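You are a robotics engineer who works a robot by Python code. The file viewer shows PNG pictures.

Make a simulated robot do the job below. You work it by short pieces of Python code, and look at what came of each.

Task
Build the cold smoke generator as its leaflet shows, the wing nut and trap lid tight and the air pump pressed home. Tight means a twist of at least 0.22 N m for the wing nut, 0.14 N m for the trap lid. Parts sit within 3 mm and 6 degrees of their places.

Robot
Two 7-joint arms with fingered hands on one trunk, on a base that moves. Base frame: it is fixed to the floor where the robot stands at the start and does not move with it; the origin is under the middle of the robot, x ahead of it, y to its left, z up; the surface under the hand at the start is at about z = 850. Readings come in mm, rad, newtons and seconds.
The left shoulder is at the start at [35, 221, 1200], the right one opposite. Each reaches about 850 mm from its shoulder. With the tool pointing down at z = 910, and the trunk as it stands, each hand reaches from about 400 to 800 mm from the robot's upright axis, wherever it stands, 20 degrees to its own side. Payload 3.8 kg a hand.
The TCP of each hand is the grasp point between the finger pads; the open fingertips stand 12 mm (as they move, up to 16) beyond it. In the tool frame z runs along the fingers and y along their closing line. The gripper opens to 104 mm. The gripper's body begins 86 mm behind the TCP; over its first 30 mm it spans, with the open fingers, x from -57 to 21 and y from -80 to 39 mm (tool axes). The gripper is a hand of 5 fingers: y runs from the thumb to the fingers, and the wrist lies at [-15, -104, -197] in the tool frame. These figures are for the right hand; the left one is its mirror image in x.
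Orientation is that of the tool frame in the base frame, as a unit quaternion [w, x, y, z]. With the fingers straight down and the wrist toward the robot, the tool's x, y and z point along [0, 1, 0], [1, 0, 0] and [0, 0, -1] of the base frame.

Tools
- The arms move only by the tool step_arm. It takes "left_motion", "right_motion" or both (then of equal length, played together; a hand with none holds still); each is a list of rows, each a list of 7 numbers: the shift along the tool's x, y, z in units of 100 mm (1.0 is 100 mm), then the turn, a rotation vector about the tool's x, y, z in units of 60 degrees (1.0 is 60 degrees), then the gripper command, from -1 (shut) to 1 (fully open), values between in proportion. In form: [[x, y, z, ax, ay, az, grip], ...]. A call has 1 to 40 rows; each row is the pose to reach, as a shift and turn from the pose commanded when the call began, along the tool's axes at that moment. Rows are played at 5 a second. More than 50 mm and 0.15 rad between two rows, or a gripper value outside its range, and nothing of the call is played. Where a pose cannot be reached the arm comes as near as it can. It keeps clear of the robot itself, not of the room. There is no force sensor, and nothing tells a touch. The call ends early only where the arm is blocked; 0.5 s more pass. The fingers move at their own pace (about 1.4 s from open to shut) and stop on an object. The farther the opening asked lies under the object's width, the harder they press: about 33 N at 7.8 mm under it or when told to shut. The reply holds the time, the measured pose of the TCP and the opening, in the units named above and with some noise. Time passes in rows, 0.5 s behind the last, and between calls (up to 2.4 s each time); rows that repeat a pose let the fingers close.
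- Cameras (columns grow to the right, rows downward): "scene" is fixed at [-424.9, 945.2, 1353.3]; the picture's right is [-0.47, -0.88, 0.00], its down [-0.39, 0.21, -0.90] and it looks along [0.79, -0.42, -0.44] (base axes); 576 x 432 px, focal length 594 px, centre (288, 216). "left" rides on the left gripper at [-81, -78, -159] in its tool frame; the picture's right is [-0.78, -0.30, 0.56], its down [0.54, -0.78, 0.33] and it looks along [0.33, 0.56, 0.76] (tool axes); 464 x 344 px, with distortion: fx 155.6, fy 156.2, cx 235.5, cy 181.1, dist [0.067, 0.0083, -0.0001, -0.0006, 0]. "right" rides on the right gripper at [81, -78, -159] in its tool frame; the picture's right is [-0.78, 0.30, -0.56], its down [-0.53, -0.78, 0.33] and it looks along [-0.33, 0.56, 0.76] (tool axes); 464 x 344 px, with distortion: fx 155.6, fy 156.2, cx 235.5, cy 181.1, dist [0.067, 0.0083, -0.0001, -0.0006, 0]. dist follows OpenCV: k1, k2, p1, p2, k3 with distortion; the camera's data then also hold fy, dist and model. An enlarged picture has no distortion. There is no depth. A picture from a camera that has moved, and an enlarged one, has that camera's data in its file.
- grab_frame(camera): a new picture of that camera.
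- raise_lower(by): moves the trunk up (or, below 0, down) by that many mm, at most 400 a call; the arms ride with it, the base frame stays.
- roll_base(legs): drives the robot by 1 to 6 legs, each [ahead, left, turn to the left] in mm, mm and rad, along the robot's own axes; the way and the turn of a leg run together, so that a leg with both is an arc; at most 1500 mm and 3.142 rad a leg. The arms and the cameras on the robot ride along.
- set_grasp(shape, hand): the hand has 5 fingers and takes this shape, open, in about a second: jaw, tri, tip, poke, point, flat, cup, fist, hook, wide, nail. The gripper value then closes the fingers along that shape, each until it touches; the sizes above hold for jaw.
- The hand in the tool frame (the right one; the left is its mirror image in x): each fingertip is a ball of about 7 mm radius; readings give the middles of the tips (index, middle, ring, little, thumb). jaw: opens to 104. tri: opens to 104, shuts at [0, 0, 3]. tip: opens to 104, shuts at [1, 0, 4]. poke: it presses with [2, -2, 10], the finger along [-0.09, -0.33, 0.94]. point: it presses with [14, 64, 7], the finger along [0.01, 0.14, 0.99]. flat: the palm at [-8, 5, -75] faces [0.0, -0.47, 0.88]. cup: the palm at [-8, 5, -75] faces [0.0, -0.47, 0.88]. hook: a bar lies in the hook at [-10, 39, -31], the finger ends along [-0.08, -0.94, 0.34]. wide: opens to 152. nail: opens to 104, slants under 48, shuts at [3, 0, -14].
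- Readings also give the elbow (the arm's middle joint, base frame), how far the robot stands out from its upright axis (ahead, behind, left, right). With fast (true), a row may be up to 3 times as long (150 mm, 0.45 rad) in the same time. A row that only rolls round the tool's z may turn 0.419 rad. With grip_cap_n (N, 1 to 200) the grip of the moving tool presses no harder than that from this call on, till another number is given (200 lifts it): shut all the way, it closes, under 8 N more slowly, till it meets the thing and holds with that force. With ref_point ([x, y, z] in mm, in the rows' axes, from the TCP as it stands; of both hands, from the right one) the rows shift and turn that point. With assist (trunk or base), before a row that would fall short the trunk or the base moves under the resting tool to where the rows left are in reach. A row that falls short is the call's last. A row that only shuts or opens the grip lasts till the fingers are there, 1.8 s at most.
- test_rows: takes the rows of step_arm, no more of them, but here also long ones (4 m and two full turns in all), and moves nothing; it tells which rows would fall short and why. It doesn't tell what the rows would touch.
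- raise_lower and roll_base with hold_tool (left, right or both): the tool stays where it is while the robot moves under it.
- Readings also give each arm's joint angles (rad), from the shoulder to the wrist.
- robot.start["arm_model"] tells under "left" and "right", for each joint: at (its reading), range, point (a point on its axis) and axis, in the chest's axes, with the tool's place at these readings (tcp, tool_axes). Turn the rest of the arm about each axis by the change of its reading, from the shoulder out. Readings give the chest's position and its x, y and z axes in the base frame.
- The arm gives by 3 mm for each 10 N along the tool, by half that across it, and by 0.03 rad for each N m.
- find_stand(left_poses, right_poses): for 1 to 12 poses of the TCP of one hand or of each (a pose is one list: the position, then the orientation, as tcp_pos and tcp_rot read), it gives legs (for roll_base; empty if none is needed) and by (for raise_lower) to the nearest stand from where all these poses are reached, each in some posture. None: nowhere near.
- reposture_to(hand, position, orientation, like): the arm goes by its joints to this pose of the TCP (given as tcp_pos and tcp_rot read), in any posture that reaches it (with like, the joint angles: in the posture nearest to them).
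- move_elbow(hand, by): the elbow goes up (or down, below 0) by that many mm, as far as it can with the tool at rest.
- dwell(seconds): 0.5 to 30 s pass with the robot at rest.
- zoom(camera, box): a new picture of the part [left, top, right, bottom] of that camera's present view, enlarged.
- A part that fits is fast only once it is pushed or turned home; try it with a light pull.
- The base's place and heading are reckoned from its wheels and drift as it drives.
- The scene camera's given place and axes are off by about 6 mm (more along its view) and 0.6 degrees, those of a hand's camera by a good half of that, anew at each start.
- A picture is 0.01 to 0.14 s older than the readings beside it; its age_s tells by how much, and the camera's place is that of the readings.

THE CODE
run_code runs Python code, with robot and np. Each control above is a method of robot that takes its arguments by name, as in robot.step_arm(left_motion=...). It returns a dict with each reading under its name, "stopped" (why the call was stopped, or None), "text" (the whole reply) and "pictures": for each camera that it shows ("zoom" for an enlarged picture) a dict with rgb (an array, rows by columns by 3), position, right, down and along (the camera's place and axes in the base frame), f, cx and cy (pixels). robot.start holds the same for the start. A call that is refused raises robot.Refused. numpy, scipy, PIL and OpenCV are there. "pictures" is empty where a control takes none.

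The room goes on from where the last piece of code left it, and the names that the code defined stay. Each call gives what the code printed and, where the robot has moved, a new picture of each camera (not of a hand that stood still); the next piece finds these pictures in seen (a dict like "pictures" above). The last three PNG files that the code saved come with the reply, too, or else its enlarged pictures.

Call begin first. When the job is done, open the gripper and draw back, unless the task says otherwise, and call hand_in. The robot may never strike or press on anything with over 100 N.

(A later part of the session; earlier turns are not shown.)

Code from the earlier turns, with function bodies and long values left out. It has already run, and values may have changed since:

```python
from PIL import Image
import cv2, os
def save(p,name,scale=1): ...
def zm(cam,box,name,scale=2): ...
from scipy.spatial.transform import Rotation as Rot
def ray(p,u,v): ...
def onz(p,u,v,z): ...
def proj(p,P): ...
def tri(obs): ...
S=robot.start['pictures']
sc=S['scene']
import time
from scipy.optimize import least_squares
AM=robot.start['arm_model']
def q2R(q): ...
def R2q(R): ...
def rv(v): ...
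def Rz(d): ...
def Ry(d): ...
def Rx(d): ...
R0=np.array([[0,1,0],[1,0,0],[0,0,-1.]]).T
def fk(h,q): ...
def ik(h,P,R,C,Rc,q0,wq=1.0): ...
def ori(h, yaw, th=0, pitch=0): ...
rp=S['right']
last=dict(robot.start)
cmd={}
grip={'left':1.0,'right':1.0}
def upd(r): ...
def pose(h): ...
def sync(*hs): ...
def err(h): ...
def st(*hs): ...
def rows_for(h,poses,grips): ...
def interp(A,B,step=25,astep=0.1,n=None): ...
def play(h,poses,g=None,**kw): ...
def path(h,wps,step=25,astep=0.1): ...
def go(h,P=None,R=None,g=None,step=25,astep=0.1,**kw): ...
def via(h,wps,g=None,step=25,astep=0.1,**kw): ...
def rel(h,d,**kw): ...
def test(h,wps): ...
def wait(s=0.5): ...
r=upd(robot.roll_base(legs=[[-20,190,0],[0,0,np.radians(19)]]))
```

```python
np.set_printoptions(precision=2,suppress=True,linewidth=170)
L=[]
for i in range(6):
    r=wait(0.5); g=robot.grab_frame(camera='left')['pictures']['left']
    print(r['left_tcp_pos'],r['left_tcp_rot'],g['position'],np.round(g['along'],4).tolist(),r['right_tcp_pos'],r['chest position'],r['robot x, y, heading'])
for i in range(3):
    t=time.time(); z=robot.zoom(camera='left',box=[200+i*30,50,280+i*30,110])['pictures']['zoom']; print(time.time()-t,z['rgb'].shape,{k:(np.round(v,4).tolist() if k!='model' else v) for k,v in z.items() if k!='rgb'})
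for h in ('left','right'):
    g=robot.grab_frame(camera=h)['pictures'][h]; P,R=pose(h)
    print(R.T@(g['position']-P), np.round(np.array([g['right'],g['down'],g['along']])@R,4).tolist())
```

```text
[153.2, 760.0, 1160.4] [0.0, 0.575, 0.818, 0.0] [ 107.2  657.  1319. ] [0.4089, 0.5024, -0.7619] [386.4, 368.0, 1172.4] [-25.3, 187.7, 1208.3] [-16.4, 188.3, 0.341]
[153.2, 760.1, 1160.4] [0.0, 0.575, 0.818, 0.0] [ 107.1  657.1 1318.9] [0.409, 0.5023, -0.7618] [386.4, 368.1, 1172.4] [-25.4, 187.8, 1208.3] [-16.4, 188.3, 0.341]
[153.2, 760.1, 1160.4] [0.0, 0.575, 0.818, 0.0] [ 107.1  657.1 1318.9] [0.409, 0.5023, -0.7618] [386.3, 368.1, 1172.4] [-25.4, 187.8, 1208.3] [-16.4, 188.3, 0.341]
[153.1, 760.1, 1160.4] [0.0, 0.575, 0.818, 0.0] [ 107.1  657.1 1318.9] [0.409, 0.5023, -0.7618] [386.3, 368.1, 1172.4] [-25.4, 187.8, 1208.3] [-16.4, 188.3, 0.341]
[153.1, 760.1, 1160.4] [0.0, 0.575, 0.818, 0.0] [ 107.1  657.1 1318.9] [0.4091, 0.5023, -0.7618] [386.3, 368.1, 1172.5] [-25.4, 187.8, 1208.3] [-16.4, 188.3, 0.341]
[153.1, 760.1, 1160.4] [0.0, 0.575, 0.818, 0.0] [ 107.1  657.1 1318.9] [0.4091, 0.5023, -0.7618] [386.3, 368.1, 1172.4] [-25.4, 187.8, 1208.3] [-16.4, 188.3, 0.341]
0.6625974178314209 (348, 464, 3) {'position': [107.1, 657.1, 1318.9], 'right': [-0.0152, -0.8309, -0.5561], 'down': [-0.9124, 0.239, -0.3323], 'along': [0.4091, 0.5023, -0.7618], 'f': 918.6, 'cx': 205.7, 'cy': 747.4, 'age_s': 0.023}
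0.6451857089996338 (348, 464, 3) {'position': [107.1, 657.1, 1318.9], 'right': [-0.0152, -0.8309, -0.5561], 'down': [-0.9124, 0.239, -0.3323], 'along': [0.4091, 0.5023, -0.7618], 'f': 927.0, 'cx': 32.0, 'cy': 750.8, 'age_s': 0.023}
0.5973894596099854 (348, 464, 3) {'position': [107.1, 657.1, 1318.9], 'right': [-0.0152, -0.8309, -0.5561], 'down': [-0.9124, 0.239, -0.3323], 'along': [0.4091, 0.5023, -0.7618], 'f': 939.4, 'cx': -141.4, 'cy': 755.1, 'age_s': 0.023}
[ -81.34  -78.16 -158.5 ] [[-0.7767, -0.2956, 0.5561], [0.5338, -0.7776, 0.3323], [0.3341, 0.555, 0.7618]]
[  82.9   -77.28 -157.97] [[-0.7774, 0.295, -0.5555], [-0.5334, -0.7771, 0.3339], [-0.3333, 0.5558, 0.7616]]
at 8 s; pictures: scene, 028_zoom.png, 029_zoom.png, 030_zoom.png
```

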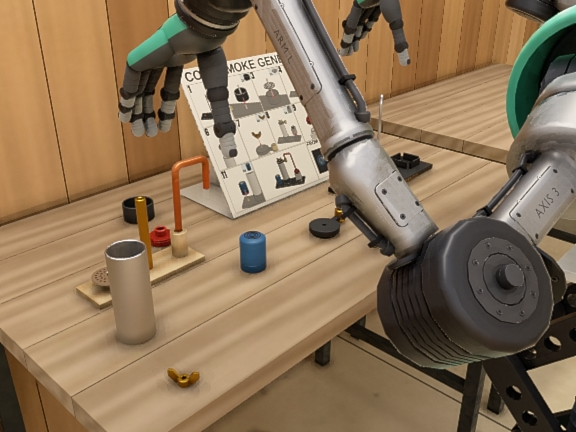

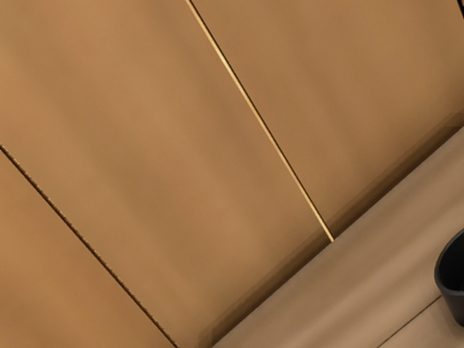

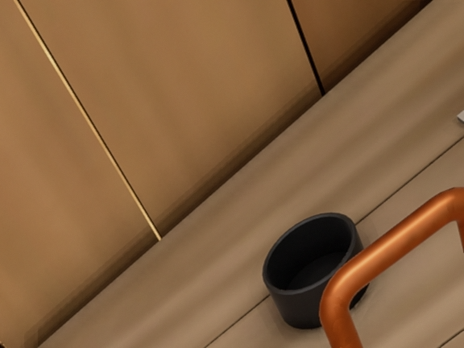

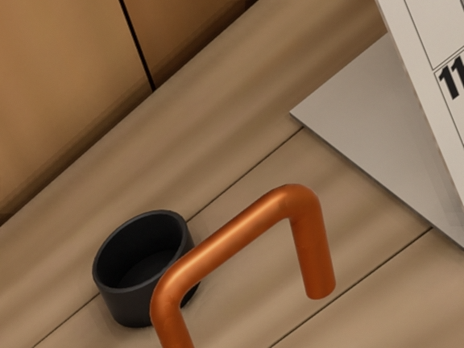

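```python
from PIL import ImageDraw
CAL={c:(np.eye(3),np.zeros(3)) for c in ('scene','left','right')}  # correction in the camera's own frame
NAT={c:{k:v for k,v in S[c].items() if k!='rgb'} for c in S}
SZ={'scene':(576,432),'left':(464,344),'right':(464,344)}
def camR(p):
    M=np.array([p['right'],p['down'],p['along']],float).T; U,_,V=np.linalg.svd(M); return U@V
def setR(p,M): p['right'],p['down'],p['along']=M[:,0].copy(),M[:,1].copy(),M[:,2].copy()
def fix(p,cam):
    q=dict(p); M=camR(p); dR,dt=CAL[cam]
    q['raw']=(np.array(p['position'],float),M); q['position']=q['raw'][0]+M@dt; setR(q,M@dR); q['cam']=cam; return q
def frame(cam): return fix(robot.grab_frame(camera=cam)['pictures'][cam],cam)
def Km(p): return np.array([[p['f'],0,p['cx']],[0,p['f'],p['cy']],[0,0,1.]])
PIXOFF=0.5
def look(cam,P,half=60,size=(640,640),maxt=3,up=None,nat=None):
    nat=nat or frame(cam); o=nat['position']; d=np.array(P,float)-o; dist=np.linalg.norm(d); d/=dist
    if up is None: up=np.array([0,0,1.]) if d[2]>-0.985 else np.array([.944,.33,0])
    r=np.cross(d,up); r/=np.linalg.norm(r); dn=np.cross(d,r)
    W,H=size; v=dict(position=o,right=r,down=dn,along=d,f=W/2/half*dist,cx=W/2,cy=H/2,cam=cam,raw=nat['raw'])
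    v['rel']=camR(nat).T@camR(v)
    bs=[(W*a,H*b) for a in np.linspace(0,1,9) for b in np.linspace(0,1,9)]
    pts=np.array([o+ray(v,*b)[1]*100 for b in bs]); pts=pts[(pts-o)@nat['along']>15]
    uv=proj(nat,pts); w0,h0=SZ[cam]
    lo=np.clip(uv.min(0)-2,0,[w0,h0]); hi=np.clip(uv.max(0)+2,0,[w0,h0])
    if (hi-lo).min()<3: raise RuntimeError('not in view of '+cam)
    zf=min(6,v['f']/nat['f']*(d@nat['along'])*1.0)
    nx=int(min(maxt,max(1,np.ceil((hi[0]-lo[0])*zf/w0-0.25)))); ny=int(min(maxt,max(1,np.ceil((hi[1]-lo[1])*zf/h0-0.25))))
    acc=np.zeros((H,W,3)); wt=np.zeros((H,W))
    for i in range(nx):
        for j in range(ny):
            a=lo+(hi-lo)*[i/nx,j/ny]-2; b=lo+(hi-lo)*[(i+1)/nx,(j+1)/ny]+2
            box=[int(max(0,a[0])),int(max(0,a[1])),int(min(w0,np.ceil(b[0]))),int(min(h0,np.ceil(b[1])))]
            z=fix(robot.zoom(camera=cam,box=box)['pictures']['zoom'],cam)
            T=np.array([[1,0,-PIXOFF],[0,1,-PIXOFF],[0,0,1.]])
            Hm=T@Km(v)@camR(v).T@camR(z)@np.linalg.inv(Km(z))@np.linalg.inv(T)
            hh,ww=z['rgb'].shape[:2]; m=np.minimum.outer(np.minimum(np.arange(hh),np.arange(hh)[::-1]),np.minimum(np.arange(ww),np.arange(ww)[::-1])).astype(np.float32)
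            m=np.clip(m-1,0,12); mw=cv2.warpPerspective(m,Hm,(W,H))
            acc+=cv2.warpPerspective(z['rgb'].astype(np.float32),Hm,(W,H),flags=cv2.INTER_CUBIC,borderMode=cv2.BORDER_REPLICATE)*mw[...,None]; wt+=mw
    v['rgb']=np.clip(acc/np.maximum(wt,1e-6)[...,None],0,255).astype(np.uint8)
    if cam!='scene': v['tool']=pose(cam)
    return v
def refix(v):
    o,M=v['raw']; dR,dt=CAL[v['cam']]; v['position']=o+M@dt; setR(v,M@dR@v.get('rel',np.eye(3))); return v
def show(vs,name='a.png',gam=1.0):
    if not isinstance(vs,list): vs=[vs]
    ims=[v['rgb'] if isinstance(v,dict) else v for v in vs]; H=max(i.shape[0] for i in ims)
    im=np.hstack([np.pad(i,((0,H-i.shape[0]),(0,0),(0,0))) for i in ims])
    if gam!=1: im=(255*(im/255.)**gam).astype(np.uint8)
    Image.fromarray(im).save(name)
t=time.time()
a=look('left',[420,760,900],200,(1100,900)); show(a,'a.png')
b=look('right',[620,380,960],300,(1100,900)); show(b,'b.png')
c=look('left',[131,793,860],50,(500,500)); d=look('scene',[131,793,860],50,(500,500)); show([c,d],'c.png')
print(time.time()-t)
```

```text
25.95740509033203
at 8 s; pictures: a.png, b.png, c.png
```

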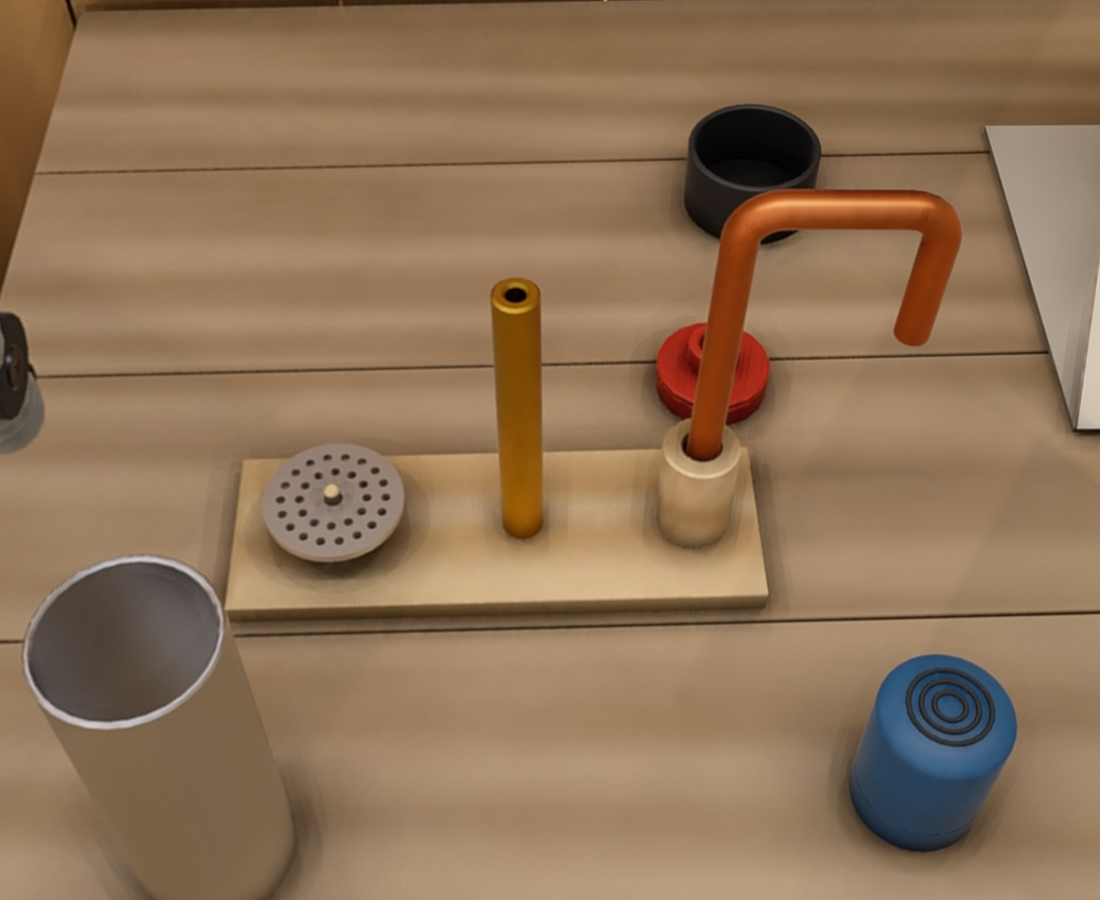

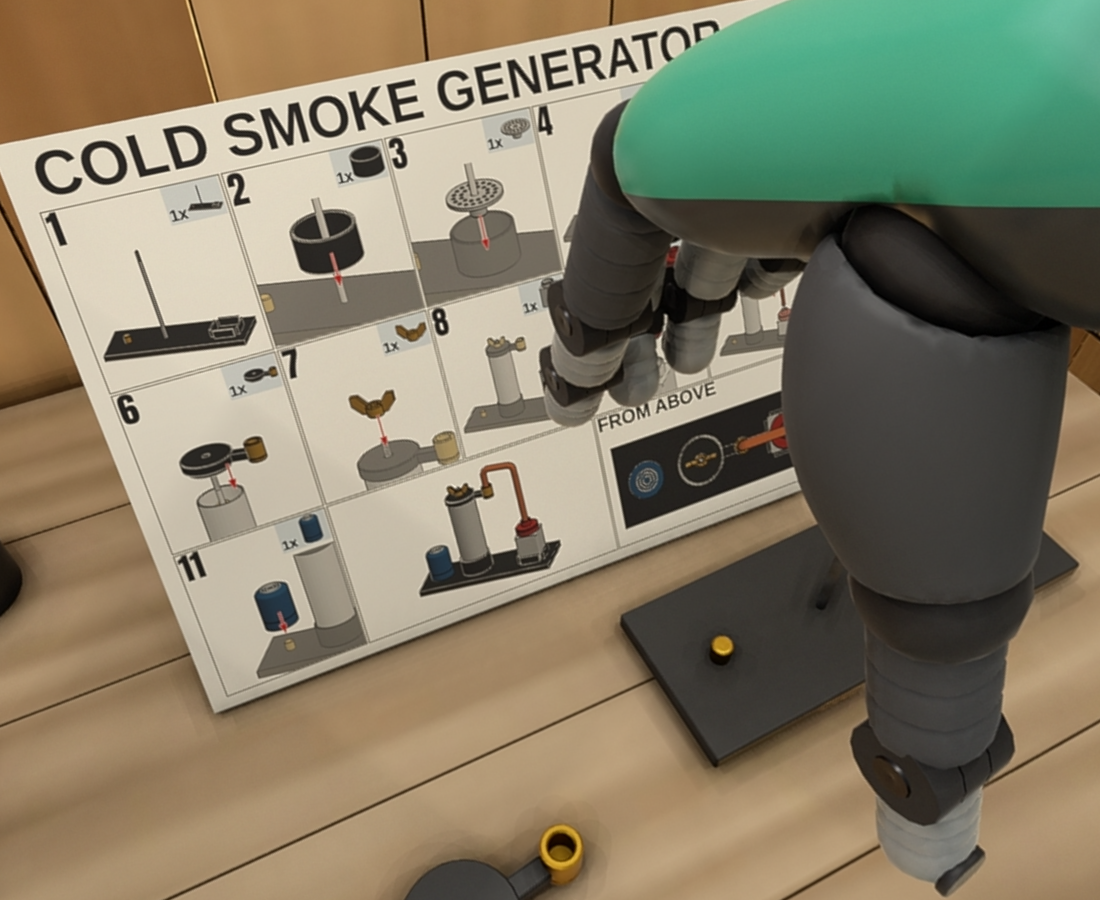

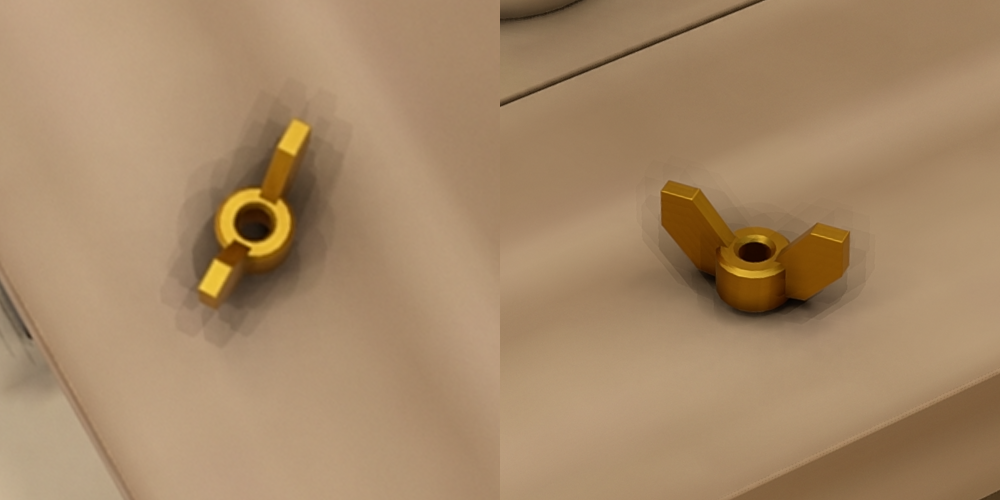

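```python
LC=np.array([660,380,975.])
calv=[]
def calshot(h):
    wait(0.5); v=look(h,LC,280,(1300,1000),maxt=2); calv.append(v); return v
calshot('right')
RP=[([430,150,1150],ori('right',19,0,0)),([450,100,1150],ori('right',50,30,10)),([430,150,1180],ori('right',5,40,20)),([400,60,1060],ori('right',20,60,10)),([480,0,1130],ori('right',60,20,30))]
print(test('right',RP))
LP=[([330,600,1170],ori('left',19,0,0)),([360,560,1170],ori('left',-20,30,10)),([330,560,1170],ori('left',25,45,20)),([300,480,1080],ori('left',0,60,10)),([400,620,1200],ori('left',-35,20,10))]
print(test('left',LP))
```

```text
right hand would fall short: row 11, 17, 18, 19, 23, 24, 25, 26, 27, 28 (row 11: joint 7 at its end (1 is at the shoulder); short by 8.0 mm and 0.105 rad; another posture of the arm reaches the last pose; with assist the robot looks for a place from which the rows are in reach)
right fingertips at the last pose, as now bent (base frame): [[499.0, 49.0, 1158.0], [515.0, 45.0, 1152.0], [530.0, 37.0, 1151.0], [544.0, 20.0, 1161.0], [454.0, -41.0, 1098.0]]
every row is in reach
left fingertips at the last pose, as now bent (base frame): [[444.0, 583.0, 1209.0], [454.0, 594.0, 1203.0], [465.0, 608.0, 1201.0], [473.0, 627.0, 1213.0], [353.0, 653.0, 1188.0]]
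at 8 s; pictures: scene, 062_zoom.png, 063_zoom.png, 064_zoom.png
```

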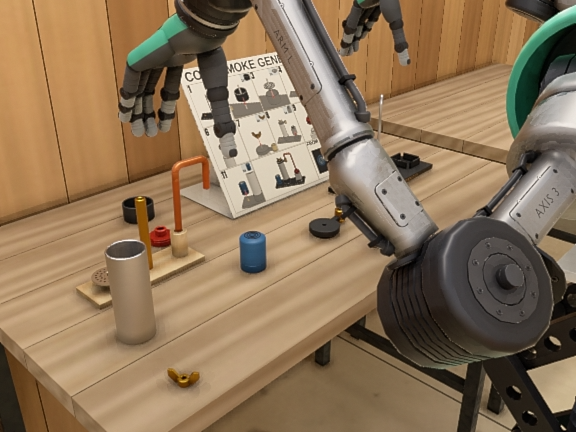

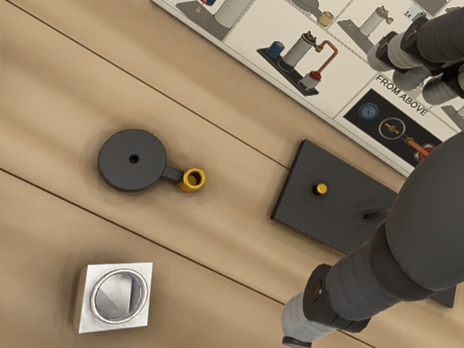

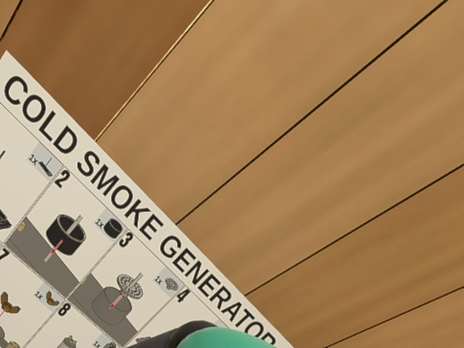

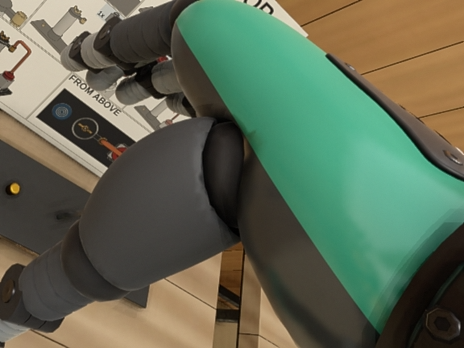

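```python
def chest(): return np.array(last['chest position']), np.array(last['chest axes']).T
def qnow(h): return np.array(last[h+'_joint angles'])
def sols(h,P,R,n=30,C=None):
    C0,Rc=chest(); C=C0 if C is None else C; lo,hi=np.array(AM[h]['range']).T; out=[]; rng=np.random.default_rng(0)
    for i in range(n):
        q,e,pts=ik(h,P,R,C,Rc,lo+(hi-lo)*(0.15+0.7*rng.random(7)),0.02)
        if e<1: out.append((np.minimum(q-lo,hi-q).min(),q,pts[3]))
    return sorted(out,key=lambda x:-x[0])
for h in ('left','right'):
    C,Rc=chest(); p,r,_=fk(h,qnow(h)); print(Rc@p+C,pose(h)[0])
for P,R in RP[1:]:
    print(P)
    for m,q,e in sols('right',P,R,14)[:5]: print('  ',round(m,2),q,e.round())
```

```text
[ 153.52  759.65 1159.72] [ 153.1  760.1 1160.4]
[ 385.63  368.98 1170.84] [ 386.3  368.1 1172.4]
[450, 100, 1150]
   0.48 [ 0.47  0.97  0.21  2.02  1.76 -1.53  0.19] [ 252. -207. 1068.]
   0.41 [ 0.5   0.89  0.23  2.02  1.7  -1.6   0.2 ] [ 258. -191. 1053.]
   0.31 [ 0.3   2.   -0.18  2.02 -0.35  0.8   2.69] [ 181. -258. 1325.]
   0.29 [ 0.31  1.98 -0.18  2.02 -0.38  0.81  2.72] [ 182. -260. 1320.]
   0.25 [ 0.56  0.72  0.28  2.02  1.59 -1.75  0.21] [ 271. -153. 1029.]
[430, 150, 1180]
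[400, 60, 1060]
   0.21 [-0.13  0.28  0.76  2.3   1.6  -1.52  0.3 ] [  86. -115.  932.]
   0.21 [-0.44  0.58  0.76  2.3   1.83 -1.15  0.25] [  55. -207.  993.]
   0.21 [ 0.64  2.13 -1.12  2.3   0.57  0.6   1.91] [ 120. -273. 1325.]
   0.21 [ 0.76  2.11 -1.2   2.3   0.46  0.57  2.01] [ 111. -280. 1309.]
   0.21 [ 2.46  0.06  2.31  2.3  -1.46 -1.76 -1.77] [ 304.   29. 1400.]
[480, 0, 1130]
   0.66 [ 1.09  1.86 -1.04  1.86 -0.25  0.98  2.07] [ 145. -291. 1249.]
   0.66 [ 1.44  1.82 -1.32  1.86 -0.38  1.01  2.17] [ 146. -294. 1222.]
   0.5 [ 0.49  2.06 -0.68  1.86  0.17  0.97  1.74] [ 152. -266. 1326.]
   0.49 [-0.33  1.18  0.78  1.86 -0.86  1.23  2.51] [ 165. -274. 1111.]
   0.48 [ 0.14  0.88  0.61  1.86  1.95 -1.52 -0.46] [ 199. -218. 1035.]
at 8 s; pictures: none, as the robot has not moved
```

```python
def repost(h,P,R,like=None):
    kw={} if like is None else dict(like=[float(x) for x in like])
    r=upd(robot.reposture_to(hand=h,position=[float(x) for x in P],orientation=R2q(R),**kw)); sync(h); return r
go('right',[430,120,1180],ori('right',19,0,0)); calshot('right')
r=repost('right',[460,80,1180],ori('right',45,20,10),[0.6,1.0,0.1,1.9,1.7,-1.6,0.2]); print(r['text'])
v=calshot('right'); show(v,'a.png')
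RP=[([480,130,1160],ori('right',25,35,15)),([470,40,1080],ori('right',35,60,10)),([510,0,1130],ori('right',65,20,30)),([480,150,1150],ori('right',70,10,0))]
print(test('right',RP))
```

```text
clock: 16.8
left_tcp_pos: [153.2, 760.0, 1160.5]
left_tcp_rot: [0.0, 0.575, 0.818, 0.0]
left_gripper_width: 103.8
left_shape: jaw
left_fingertips: [[-6.5, 58.2, 2.7], [11.0, 59.7, 3.4], [28.6, 60.0, -0.1], [43.0, 57.3, -18.9], [-0.2, -58.8, 1.7]]
left_joint angles: [-0.202, 1.182, 1.047, 2.026, 1.4, -1.742, 0.115]
left_elbow: [-168.0, 668.8, 1120.4]
right_tcp_pos: [461.3, 79.8, 1179.5]
right_tcp_rot: [-0.127, 0.362, 0.912, 0.147]
right_gripper_width: 103.7
right_shape: jaw
right_fingertips: [[6.2, 57.9, 3.1], [-10.9, 58.3, 4.4], [-28.3, 59.9, -0.2], [-43.8, 56.7, -19.0], [-0.5, -58.8, 2.6]]
right_joint angles: [0.176, 1.419, 0.396, 2.077, 1.915, -1.218, 0.182]
right_elbow: [213.1, -266.9, 1178.7]
trunk travel left (down, up): [-280.0, 176.0]
robot x, y, heading: [-16.4, 188.3, 0.341]
stands out: [495.0, 352.0, 561.0, 580.0]
chest position: [-26.0, 188.2, 1211.2]
chest axes: [[0.9377, 0.3379, -0.0806], [-0.339, 0.9408, 0.0], [0.0758, 0.0274, 0.9967]]
every row is in reach
right fingertips at the last pose, as now bent (base frame): [[492.0, 207.0, 1148.0], [508.0, 202.0, 1144.0], [525.0, 197.0, 1145.0], [541.0, 188.0, 1161.0], [458.0, 95.0, 1148.0]]
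at 17 s; pictures: scene, right, a.png
```

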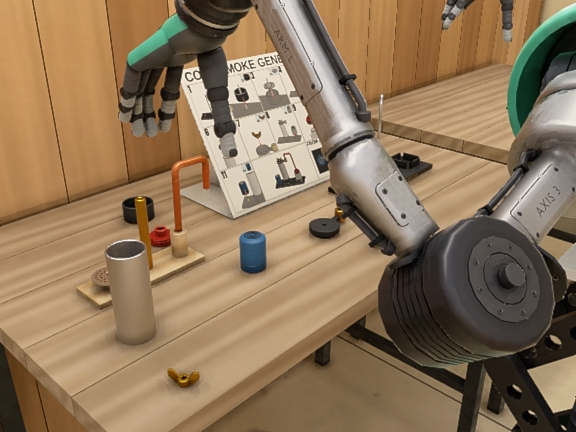

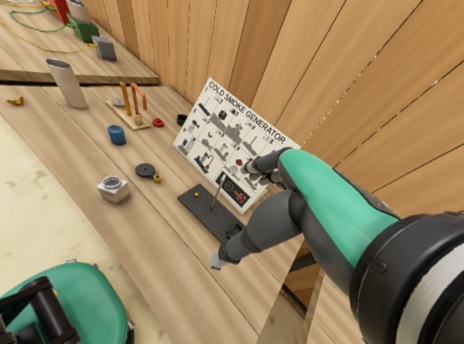

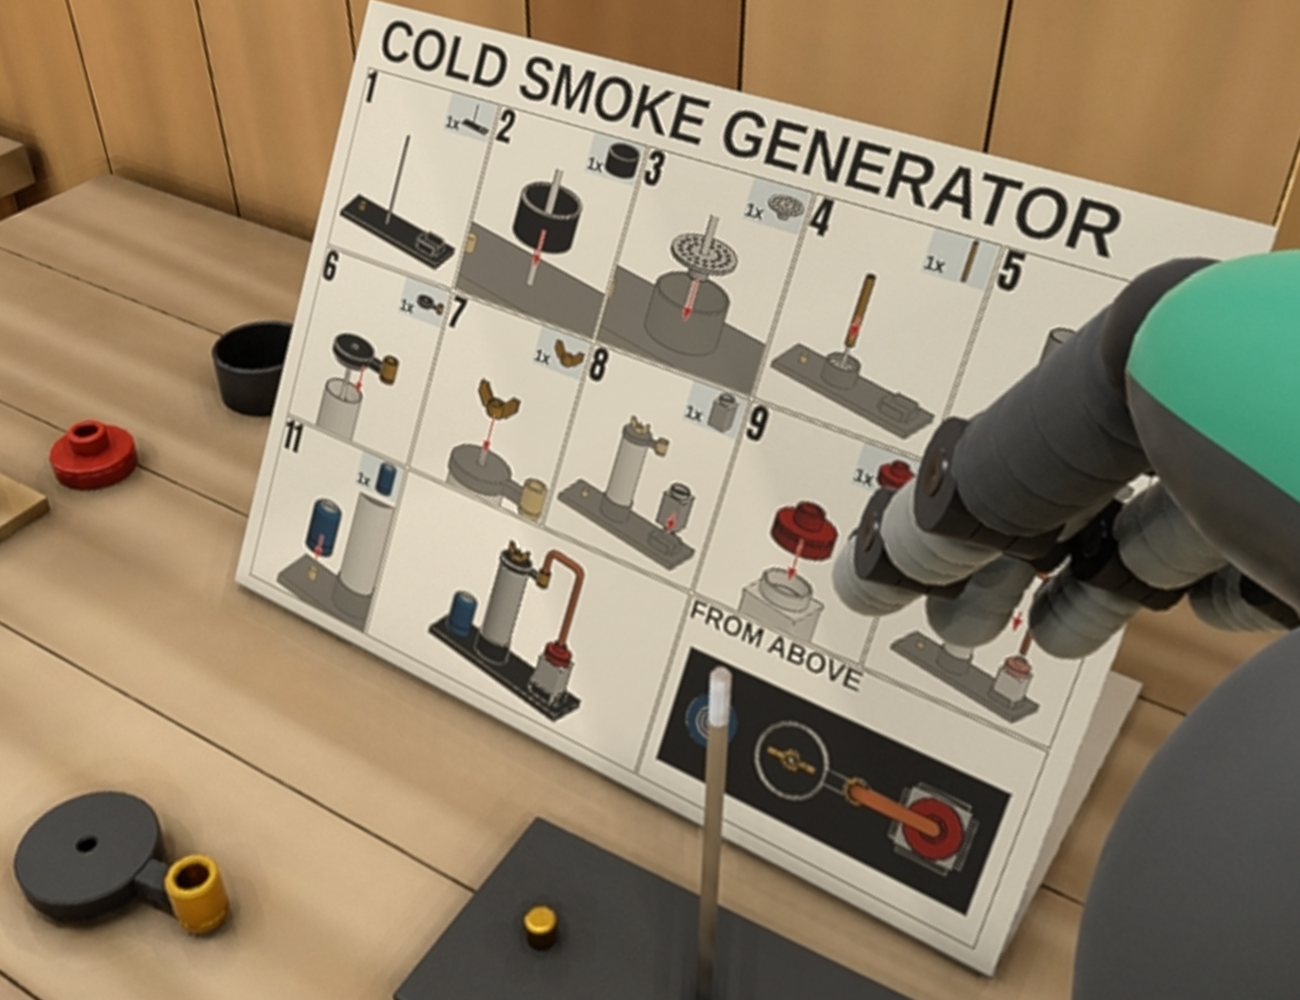

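```python
partv=[]
for P,R in RP:
    go('right',P,R); calshot('right'); st('right')
    print('  cam in tool',pose('right')[1].T@(calv[-1]['raw'][0]-pose('right')[0]))
    try: partv.append(look('right',[560,208,940],150,(1000,1000),maxt=2))
    except Exception as e: print(e)
go('right',[520,-30,1130],ori('right',50,35,10)); calshot('right'); st('right')
show([cv2.resize(v['rgb'],(390,300)) for v in calv[3:]],'a.png'); show(partv[1],'b.png')
```

```text
right [ 478.3  128.1 1161.5] err [-1.7 -1.9  1.5] [-0.29, 0.07, 0.49] w 103.7 elb [207.9, -266.4, 1137.6] q [0.075, 1.286, 0.375, 2.224, 1.609, -0.962, 0.625]
  cam in tool [  81.42  -78.57 -155.63]
right [ 468.9   39.7 1078.7] err [-1.1 -0.3 -1.3] [-0.18, 0.23, -0.01] w 103.7 elb [168.8, -225.5, 1032.1] q [-0.038, 0.885, 0.482, 1.822, 2.061, -1.347, 0.054]
  cam in tool [  82.33  -76.08 -159.74]
right [ 507.7   -0.8 1130.8] err [-2.3 -0.8  0.8] [-0.15, -0.05, 0.01] w 103.7 elb [223.8, -227.1, 1069.8] q [0.272, 1.005, 0.412, 1.667, 2.058, -1.517, -0.59]
  cam in tool [  80.2   -77.49 -157.43]
right [ 477.6  149.7 1150.9] err [-2.4 -0.3  0.9] [-0.4, -0.14, -0.09] w 103.7 elb [326.6, -159.8, 1133.6] q [1.114, 0.932, -0.457, 1.831, 1.651, -1.662, -0.058]
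  cam in tool [  80.31  -77.26 -157.15]
right [ 519.1  -30.4 1129.8] err [-0.9 -0.4 -0.2] [-0.26, 0.19, 0.03] w 103.7 elb [229.9, -252.1, 1138.3] q [0.389, 1.276, 0.147, 1.508, 2.14, -1.531, -0.288]
at 29 s; pictures: scene, right, a.png, b.png
```

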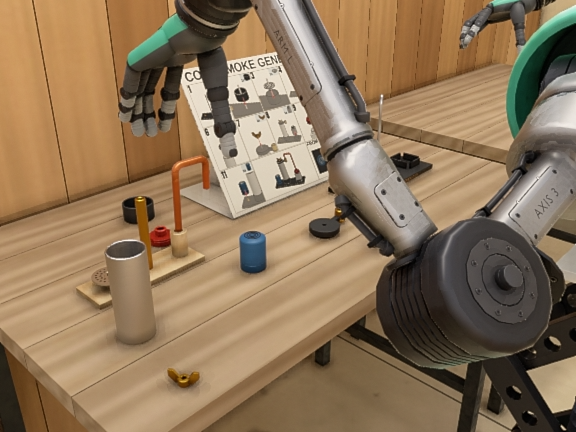

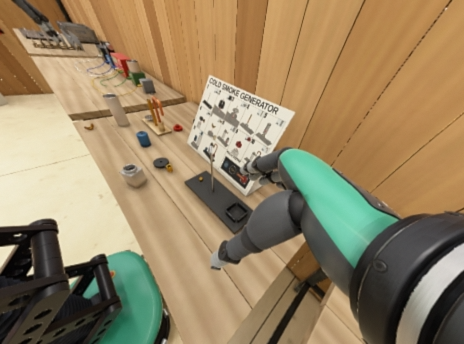

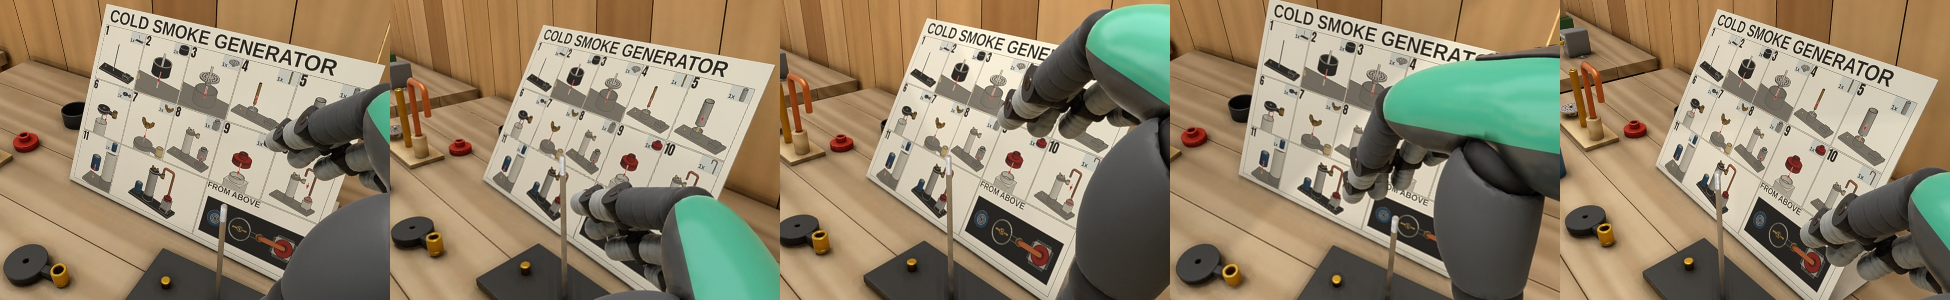

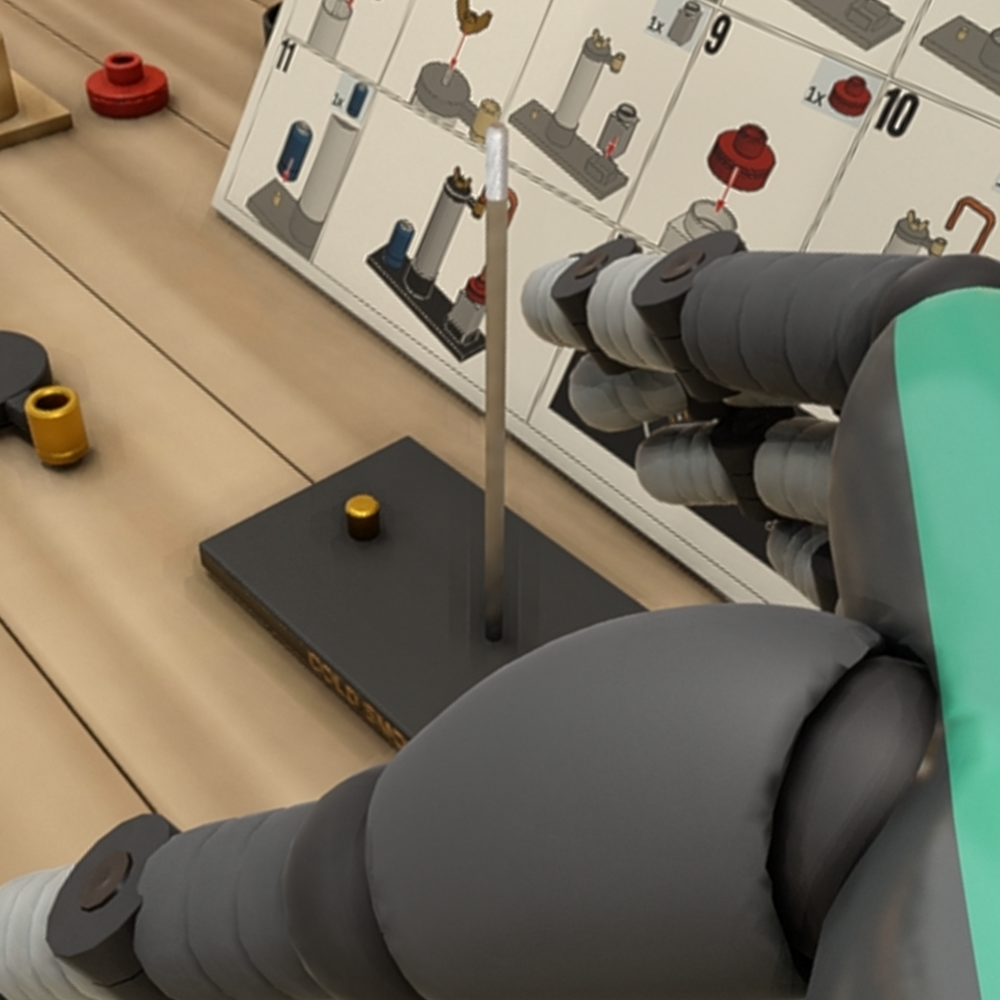

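```python
LP=[([330,620,1170],ori('left',19,0,0)),([370,560,1170],ori('left',-20,30,10)),([350,560,1170],ori('left',25,45,20)),([340,470,1100],ori('left',0,60,10)),([420,620,1200],ori('left',-35,20,10)),([480,420,1180],ori('left',-10,10,0))]
print(test('left',LP))
n0=len(calv)
for P,R in LP:
    go('left',P,R); calshot('left'); st('left')
    print('  cam in tool',pose('left')[1].T@(calv[-1]['raw'][0]-pose('left')[0]))
    try: partv.append(look('left',[560,208,940],150,(1000,1000),maxt=2))
    except Exception as e: print(e)
show([cv2.resize(v['rgb'],(390,300)) for v in calv[n0:]],'a.png')
```

```text
every row is in reach
left fingertips at the last pose, as now bent (base frame): [[537.0, 404.0, 1178.0], [540.0, 421.0, 1174.0], [544.0, 438.0, 1175.0], [545.0, 456.0, 1191.0], [422.0, 431.0, 1178.0]]
left [ 333.1  621.1 1169.5] err [ 3.1  1.1 -0.5] [-0.03, 0.16, -0.2] w 103.8 elb [-86.3, 685.3, 1309.6] q [-0.377, 1.932, 0.813, 2.007, 1.595, -1.211, 0.717]
  cam in tool [ -81.64  -78.45 -159.72]
left [ 370.7  562.9 1170. ] err [0.7 2.9 0. ] [-0.09, -0.32, 0.06] w 103.8 elb [-44.6, 694.7, 1280.7] q [-0.808, 1.969, 1.016, 1.609, 2.599, -1.035, -0.38]
  cam in tool [ -81.96  -77.59 -158.21]
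left [ 350.4  559.1 1170. ] err [ 0.4 -0.9  0. ] [-0.25, 0.06, 0.02] w 103.8 elb [-159.9, 690.0, 1179.8] q [-0.621, 1.433, 0.906, 2.258, 1.536, -0.55, 0.862]
  cam in tool [ -79.86  -78.44 -159.23]
left [ 339.6  471.1 1100.7] err [-0.4  1.1  0.7] [-0.24, -0.13, 0.12] w 103.8 elb [-98.6, 701.3, 1225.4] q [-0.88, 1.719, 0.812, 2.051, 2.88, -0.552, -0.339]
  cam in tool [ -81.5   -77.01 -159.01]
left [ 420.9  620.3 1199.6] err [ 0.9  0.3 -0.4] [-0.21, -0.04, 0.23] w 103.8 elb [47.9, 658.3, 1308.8] q [-0.895, 2.318, 1.014, 1.012, 2.786, -1.377, -0.794]
  cam in tool [ -80.79  -78.27 -160.05]
left [ 478.6  421.2 1178.5] err [-1.4  1.2 -1.5] [0.13, -0.19, -0.4] w 103.8 elb [75.5, 607.5, 1364.0] q [-0.738, 2.557, 1.047, 1.557, 2.136, -0.867, 0.34]
  cam in tool [ -80.5   -77.78 -158.8 ]
at 46 s; pictures: scene, left
```

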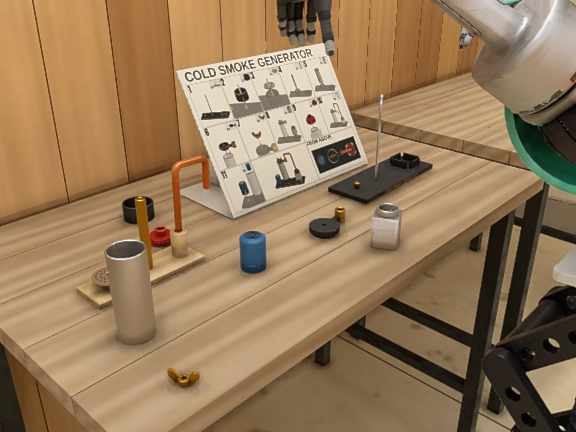

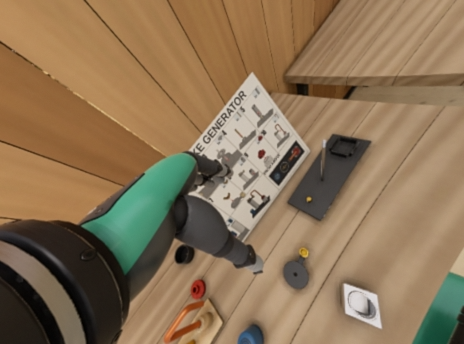

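```python
calv.append(look('scene',LC,280,(1300,1000),maxt=3))
scn0=dict(plate=look('scene',[560,208,940],150,(1000,1000)),parts=look('scene',[400,740,920],220,(1400,1000)),mid=look('scene',[345,470,880],170,(1200,700)))
BL=np.array([533,558,851.]); ex=np.array([668,158,850.])-BL; ex/=np.linalg.norm(ex); ey=np.array([667,604,1114.])-BL; ey-=ex*(ey@ex); ey/=np.linalg.norm(ey)
RES=0.4; LW,LH=1150,850
def plane_pt(uv): uv=np.asarray(uv,float); return BL+np.multiply.outer(uv[...,0]*RES-20,ex)+np.multiply.outer(320-uv[...,1]*RES,ey)
def rectH(v):
    c=np.float32([[0,0],[LW,0],[LW,LH],[0,LH]]); return cv2.getPerspectiveTransform(c,np.float32(proj(v,plane_pt(c))-0.5)).astype(float)
def warpv(v,H): return cv2.warpPerspective(cv2.cvtColor(v['rgb'],cv2.COLOR_RGB2GRAY),H,(LW,LH),flags=cv2.INTER_CUBIC|cv2.WARP_INVERSE_MAP)
def nrm(g):
    g=cv2.GaussianBlur(g.astype(np.float32),(0,0),1.3); m=cv2.GaussianBlur(g,(0,0),12); s=np.sqrt(cv2.GaussianBlur((g-m)**2,(0,0),12))+6
    return np.clip(128+45*(g-m)/s,0,255).astype(np.uint8)
sift=cv2.SIFT_create(4000)
ref=warpv(calv[-1],rectH(calv[-1])); kr,dr=sift.detectAndCompute(ref,None); refn=nrm(ref)
mask=np.zeros_like(ref); mask[90:770,90:1060]=255
fp=cv2.goodFeaturesToTrack(refn,260,0.05,22,mask=mask,blockSize=9)
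def track(v):
    H=rectH(v); g=warpv(v,H); k,d=sift.detectAndCompute(g,None)
    ms=[m for m,n in cv2.BFMatcher().knnMatch(dr,d,k=2) if m.distance<0.8*n.distance]
    H2,inl=cv2.findHomography(np.float32([kr[m.queryIdx].pt for m in ms]),np.float32([k[m.trainIdx].pt for m in ms]),cv2.RANSAC,2.5)
    H=H@H2; g=nrm(warpv(v,H))
    p,s,e=cv2.calcOpticalFlowPyrLK(refn,g,fp,None,winSize=(25,25),maxLevel=0); ok=[]
    for i in range(len(fp)):
        a=cv2.getRectSubPix(refn,(25,25),tuple(map(float,fp[i,0]))); 
        if not s[i] or np.linalg.norm(p[i]-fp[i])>2.5: continue
        b=cv2.getRectSubPix(g,(25,25),tuple(map(float,p[i,0])))
        if b.std()>1 and np.corrcoef(a.ravel(),b.ravel())[0,1]>0.88: ok.append(i)
    return np.array(ok),cv2.perspectiveTransform(p[ok].astype(float),H)[:,0]+0.5
tr=[]
for v in calv:
    try: tr.append(track(v))
    except Exception as e: print(e); tr.append((np.array([],int),np.zeros((0,2))))
print([(v['cam'],len(t[0])) for v,t in zip(calv,tr)])
Image.fromarray(ref).save('ref.png')
```

```text
[('right', 190), ('right', 246), ('right', 236), ('right', 240), ('right', 215), ('right', 210), ('right', 166), ('right', 250), ('left', 178), ('left', 211), ('left', 258), ('left', 181), ('left', 220), ('left', 188), ('scene', 260)]
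at 46 s; pictures: ref.png
```

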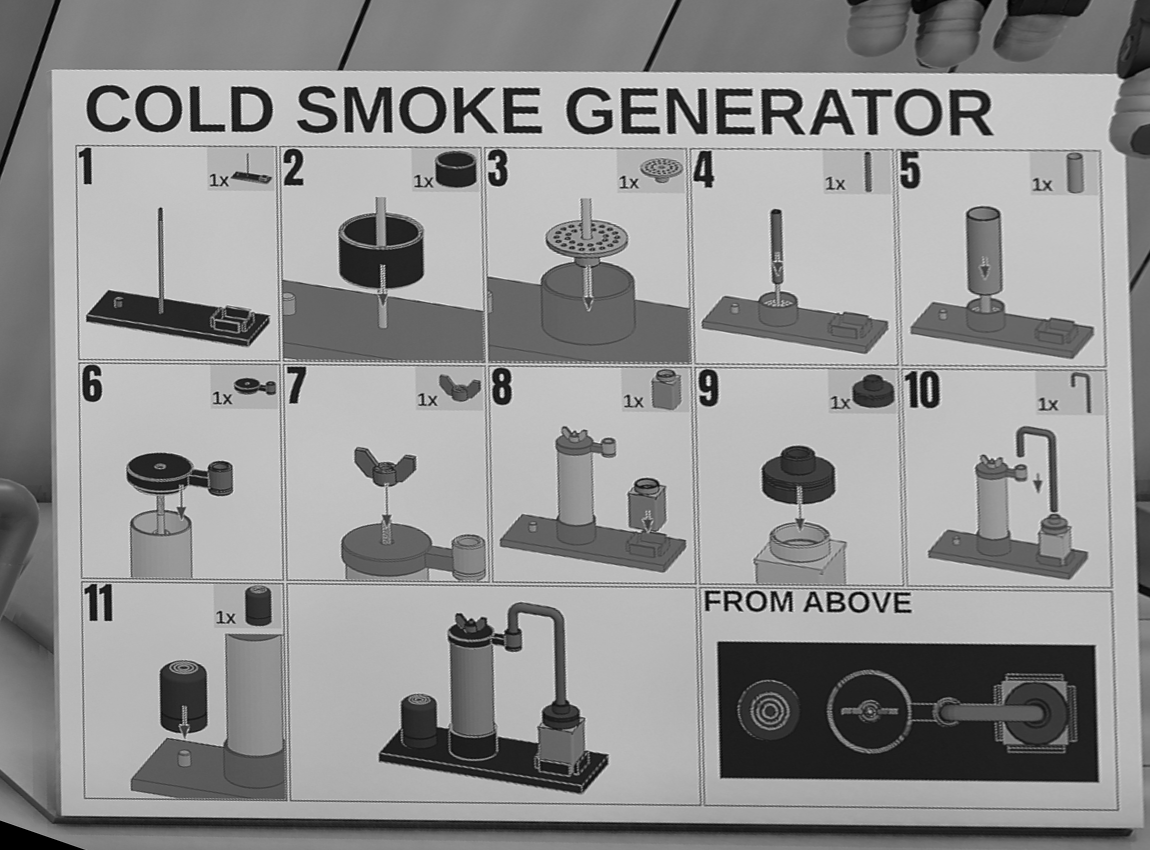

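```python
cams=['scene','left','right']
def vproj(v,dR,dt,X,extra=None):
    o,M=v['raw']; o=o+M@dt; M=M@dR@v['rel']
    if extra is not None: M=rv(extra[:3]/1000)@M; o=o+extra[3:]
    c=(X-o)@M; return np.c_[v['cx']+v['f']*c[:,0]/c[:,2],v['cy']+v['f']*c[:,1]/c[:,2]]
X0=plane_pt(fp[:,0]); ez=np.cross(ex,ey); ab=np.c_[(X0-BL)@ex,(X0-BL)@ey]; ab-=ab.mean(0); Xm=X0.mean(0)
def pts(x):
    # homography-like freedom inside a free plane
    a,b=ab.T; w=1+x[9]*a/1e5+x[10]*b/1e5
    a2=((1+x[6]/300)*a+x[7]/300*b)/w; b2=(1+x[8]/300)*b/w
    return Xm+x[3:6]+(np.outer(a2,ex)+np.outer(b2,ey))@rv(x[:3]/1000).T
def res(x,free):
    X=pts(x[18:29]); out=[]
    for i,(v,(idx,uv)) in enumerate(zip(calv,tr)):
        c=cams.index(v['cam']); e=x[29+6*i:35+6*i] if free else None
        out.append((vproj(v,rv(x[6*c:6*c+3]/1000),x[6*c+3:6*c+6],X[idx],e)-uv).ravel())
    if free: out.append((x[29:].reshape(-1,6)*[2,2,2,4,4,4]).ravel()*free)
    out.append(x[:18]*0.05)
    return np.concatenate(out)
s=least_squares(res,np.zeros(29),args=(0,),loss='soft_l1',f_scale=0.5); print('rms',np.sqrt(np.mean(s.fun**2))); print(s.x[:18].reshape(3,6),s.x[18:])
s2=least_squares(res,np.r_[s.x,np.zeros(6*len(calv))],args=(0.5,),loss='linear'); print('rms',np.sqrt(np.mean(s2.fun**2))); print(s2.x[:18].reshape(3,6),s2.x[18:29])
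for i,v in enumerate(calv):
    e=s2.x[29+6*i:35+6*i]
    if v['cam']!='scene':
        P,R=v['tool']; sg=1 if v['cam']=='right' else -1
        print(v['cam'],e,' tcp-implied cam minus given',P+R@[81*sg,-78,-159]-v['raw'][0])
```

```text
rms 1.5695876881865019
[[  3.01 -16.42  -5.36   1.23  -2.13  -3.19]
 [  2.42  -3.59   4.4    0.9    0.49   3.94]
 [ -2.66  -0.12  -9.09  -4.95   2.55   5.37]] [-18.6   24.19  -5.52   1.59  22.47   9.43  -8.66   8.25  -0.83   2.72  -2.96]
rms 0.1940991881819325
[[  2.55 -18.91  -6.14   4.66  -1.89  -6.04]
 [  2.71  -4.12   3.46   1.21   1.07   3.5 ]
 [ -1.85  -2.56 -11.48  -3.58   3.69   3.59]] [-17.62  24.08  -2.02   1.63  22.51   9.04  -7.69   8.21  -0.1    2.42  -3.3 ]
right [-0.56 -0.01  1.   -0.34  0.13 -0.16]  tcp-implied cam minus given [-0.04 -2.03  1.03]
right [-0.06  0.02 -1.7   0.35 -0.47 -0.49]  tcp-implied cam minus given [ 0.76 -3.42  0.9 ]
right [ 0.39  0.15  1.07 -0.01  0.17  0.07]  tcp-implied cam minus given [ 0.35 -1.38  0.07]
right [ 0.81 -0.38 -0.71  0.21 -0.16  0.83]  tcp-implied cam minus given [ 0.89 -2.08  2.59]
right [-0.29 -0.5   2.44 -0.75  0.01 -0.57]  tcp-implied cam minus given [-1.32 -0.96 -1.82]
right [-0.48 -0.37 -0.19 -0.12  0.32 -0.12]  tcp-implied cam minus given [-0.75 -1.1   1.26]
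right [ 1.14  0.28 -0.41  0.07 -0.33  0.42]  tcp-implied cam minus given [-0.6  -0.55  1.94]
right [-0.19  0.02 -1.38  0.37  0.24  0.4 ]  tcp-implied cam minus given [ 0.73 -0.13  0.28]
left [ 0.24  0.08  0.96 -0.08 -0.35 -0.28]  tcp-implied cam minus given [ 0.22  0.75 -0.72]
left [-0.67 -1.1  -0.57  0.15  0.34  0.64]  tcp-implied cam minus given [0.   1.31 0.13]
left [ 0.44  0.4   0.57  0.31 -0.1  -0.01]  tcp-implied cam minus given [ 0.59 -0.79  0.76]
left [-0.78  0.28  0.07 -0.63  0.44 -0.16]  tcp-implied cam minus given [-0.9   0.24 -0.6 ]
left [ 0.35  1.17 -0.05  0.07 -0.21 -0.59]  tcp-implied cam minus given [ 0.03 -0.7  -0.85]
left [ 0.47 -0.35 -0.99  0.4  -0.04  0.03]  tcp-implied cam minus given [-0.3  -0.41  0.28]
at 46 s; pictures: none, as the robot has not moved
```

```python
for c,n in enumerate(cams): CAL[n]=(rv(s2.x[6*c:6*c+3]/1000),s2.x[6*c+3:6*c+6].copy())
for v in calv+partv+list(scn0.values()): refix(v)
LEAF=pts(s2.x[18:29])
MOUNT={}
for h in ('left','right'):
    Ms=[v['tool'][1].T@v['raw'][1] for v in calv if v['cam']==h]
    MOUNT[h]=(np.array([81. if h=='right' else -81.,-78,-159]),Rot.from_matrix(Ms).mean().as_matrix()); print(np.round(MOUNT[h][1].T,4).tolist(), np.round((Rot.from_matrix(Ms)*Rot.from_matrix(MOUNT[h][1]).inv()).as_rotvec().std(0)*1000,2))
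def toolof(v):
    o,M=v['raw']; t,Rm=MOUNT[v['cam']]; R=M@Rm.T; return o-R@t,R
def mpose(h): return toolof(frame(h))
def merr(h):
    P,R=mpose(h); return P-cmd[h][0], np.degrees(Rot.from_matrix(R@cmd[h][1].T).as_rotvec())
def st(*hs):
    for h in hs or ('left','right'):
        e,a=merr(h); print(h,cmd[h][0]+e,'err',e,a,'w',last[h+'_gripper_width'],'elb',np.round(last[h+'_elbow']),'q',np.round(last[h+'_joint angles'],2),'chest',last['chest position'])
def sync(*hs):
    for h in hs or ('left','right'): cmd[h]=mpose(h)
sync()
def grid(v,step=100):
    im=Image.fromarray(v['rgb'].copy()); d=ImageDraw.Draw(im); W,H=im.size
    for x in range(0,W,step):
        d.line([x,0,x,8],fill=(0,255,255)); d.text((x+2,8),str(x),fill=(0,255,255))
    for y in range(step,H,step):
        d.line([0,y,8,y],fill=(0,255,255)); d.text((10,y-5),str(y),fill=(0,255,255))
    return np.array(im)
G=[563,228,1045]
tv=[look(c,G,30,(500,500)) for c in cams]; show([grid(v) for v in tv],'a.png')
pv=[look(c,[570,210,865],150,(900,600),maxt=3) for c in cams]; show([grid(pv[0]),grid(pv[1])],'b.png',0.7); show(grid(pv[2]),'c.png',0.7)
```

```text
[[-0.7765, -0.2958, 0.5564], [0.5347, -0.7766, 0.3333], [0.3335, 0.5563, 0.7611]] [0.95 1.5  1.18]
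[[-0.7763, 0.2958, -0.5567], [-0.5344, -0.7772, 0.3323], [-0.3344, 0.5554, 0.7614]] [1.58 1.35 1.29]
at 46 s; pictures: a.png, b.png, c.png
```

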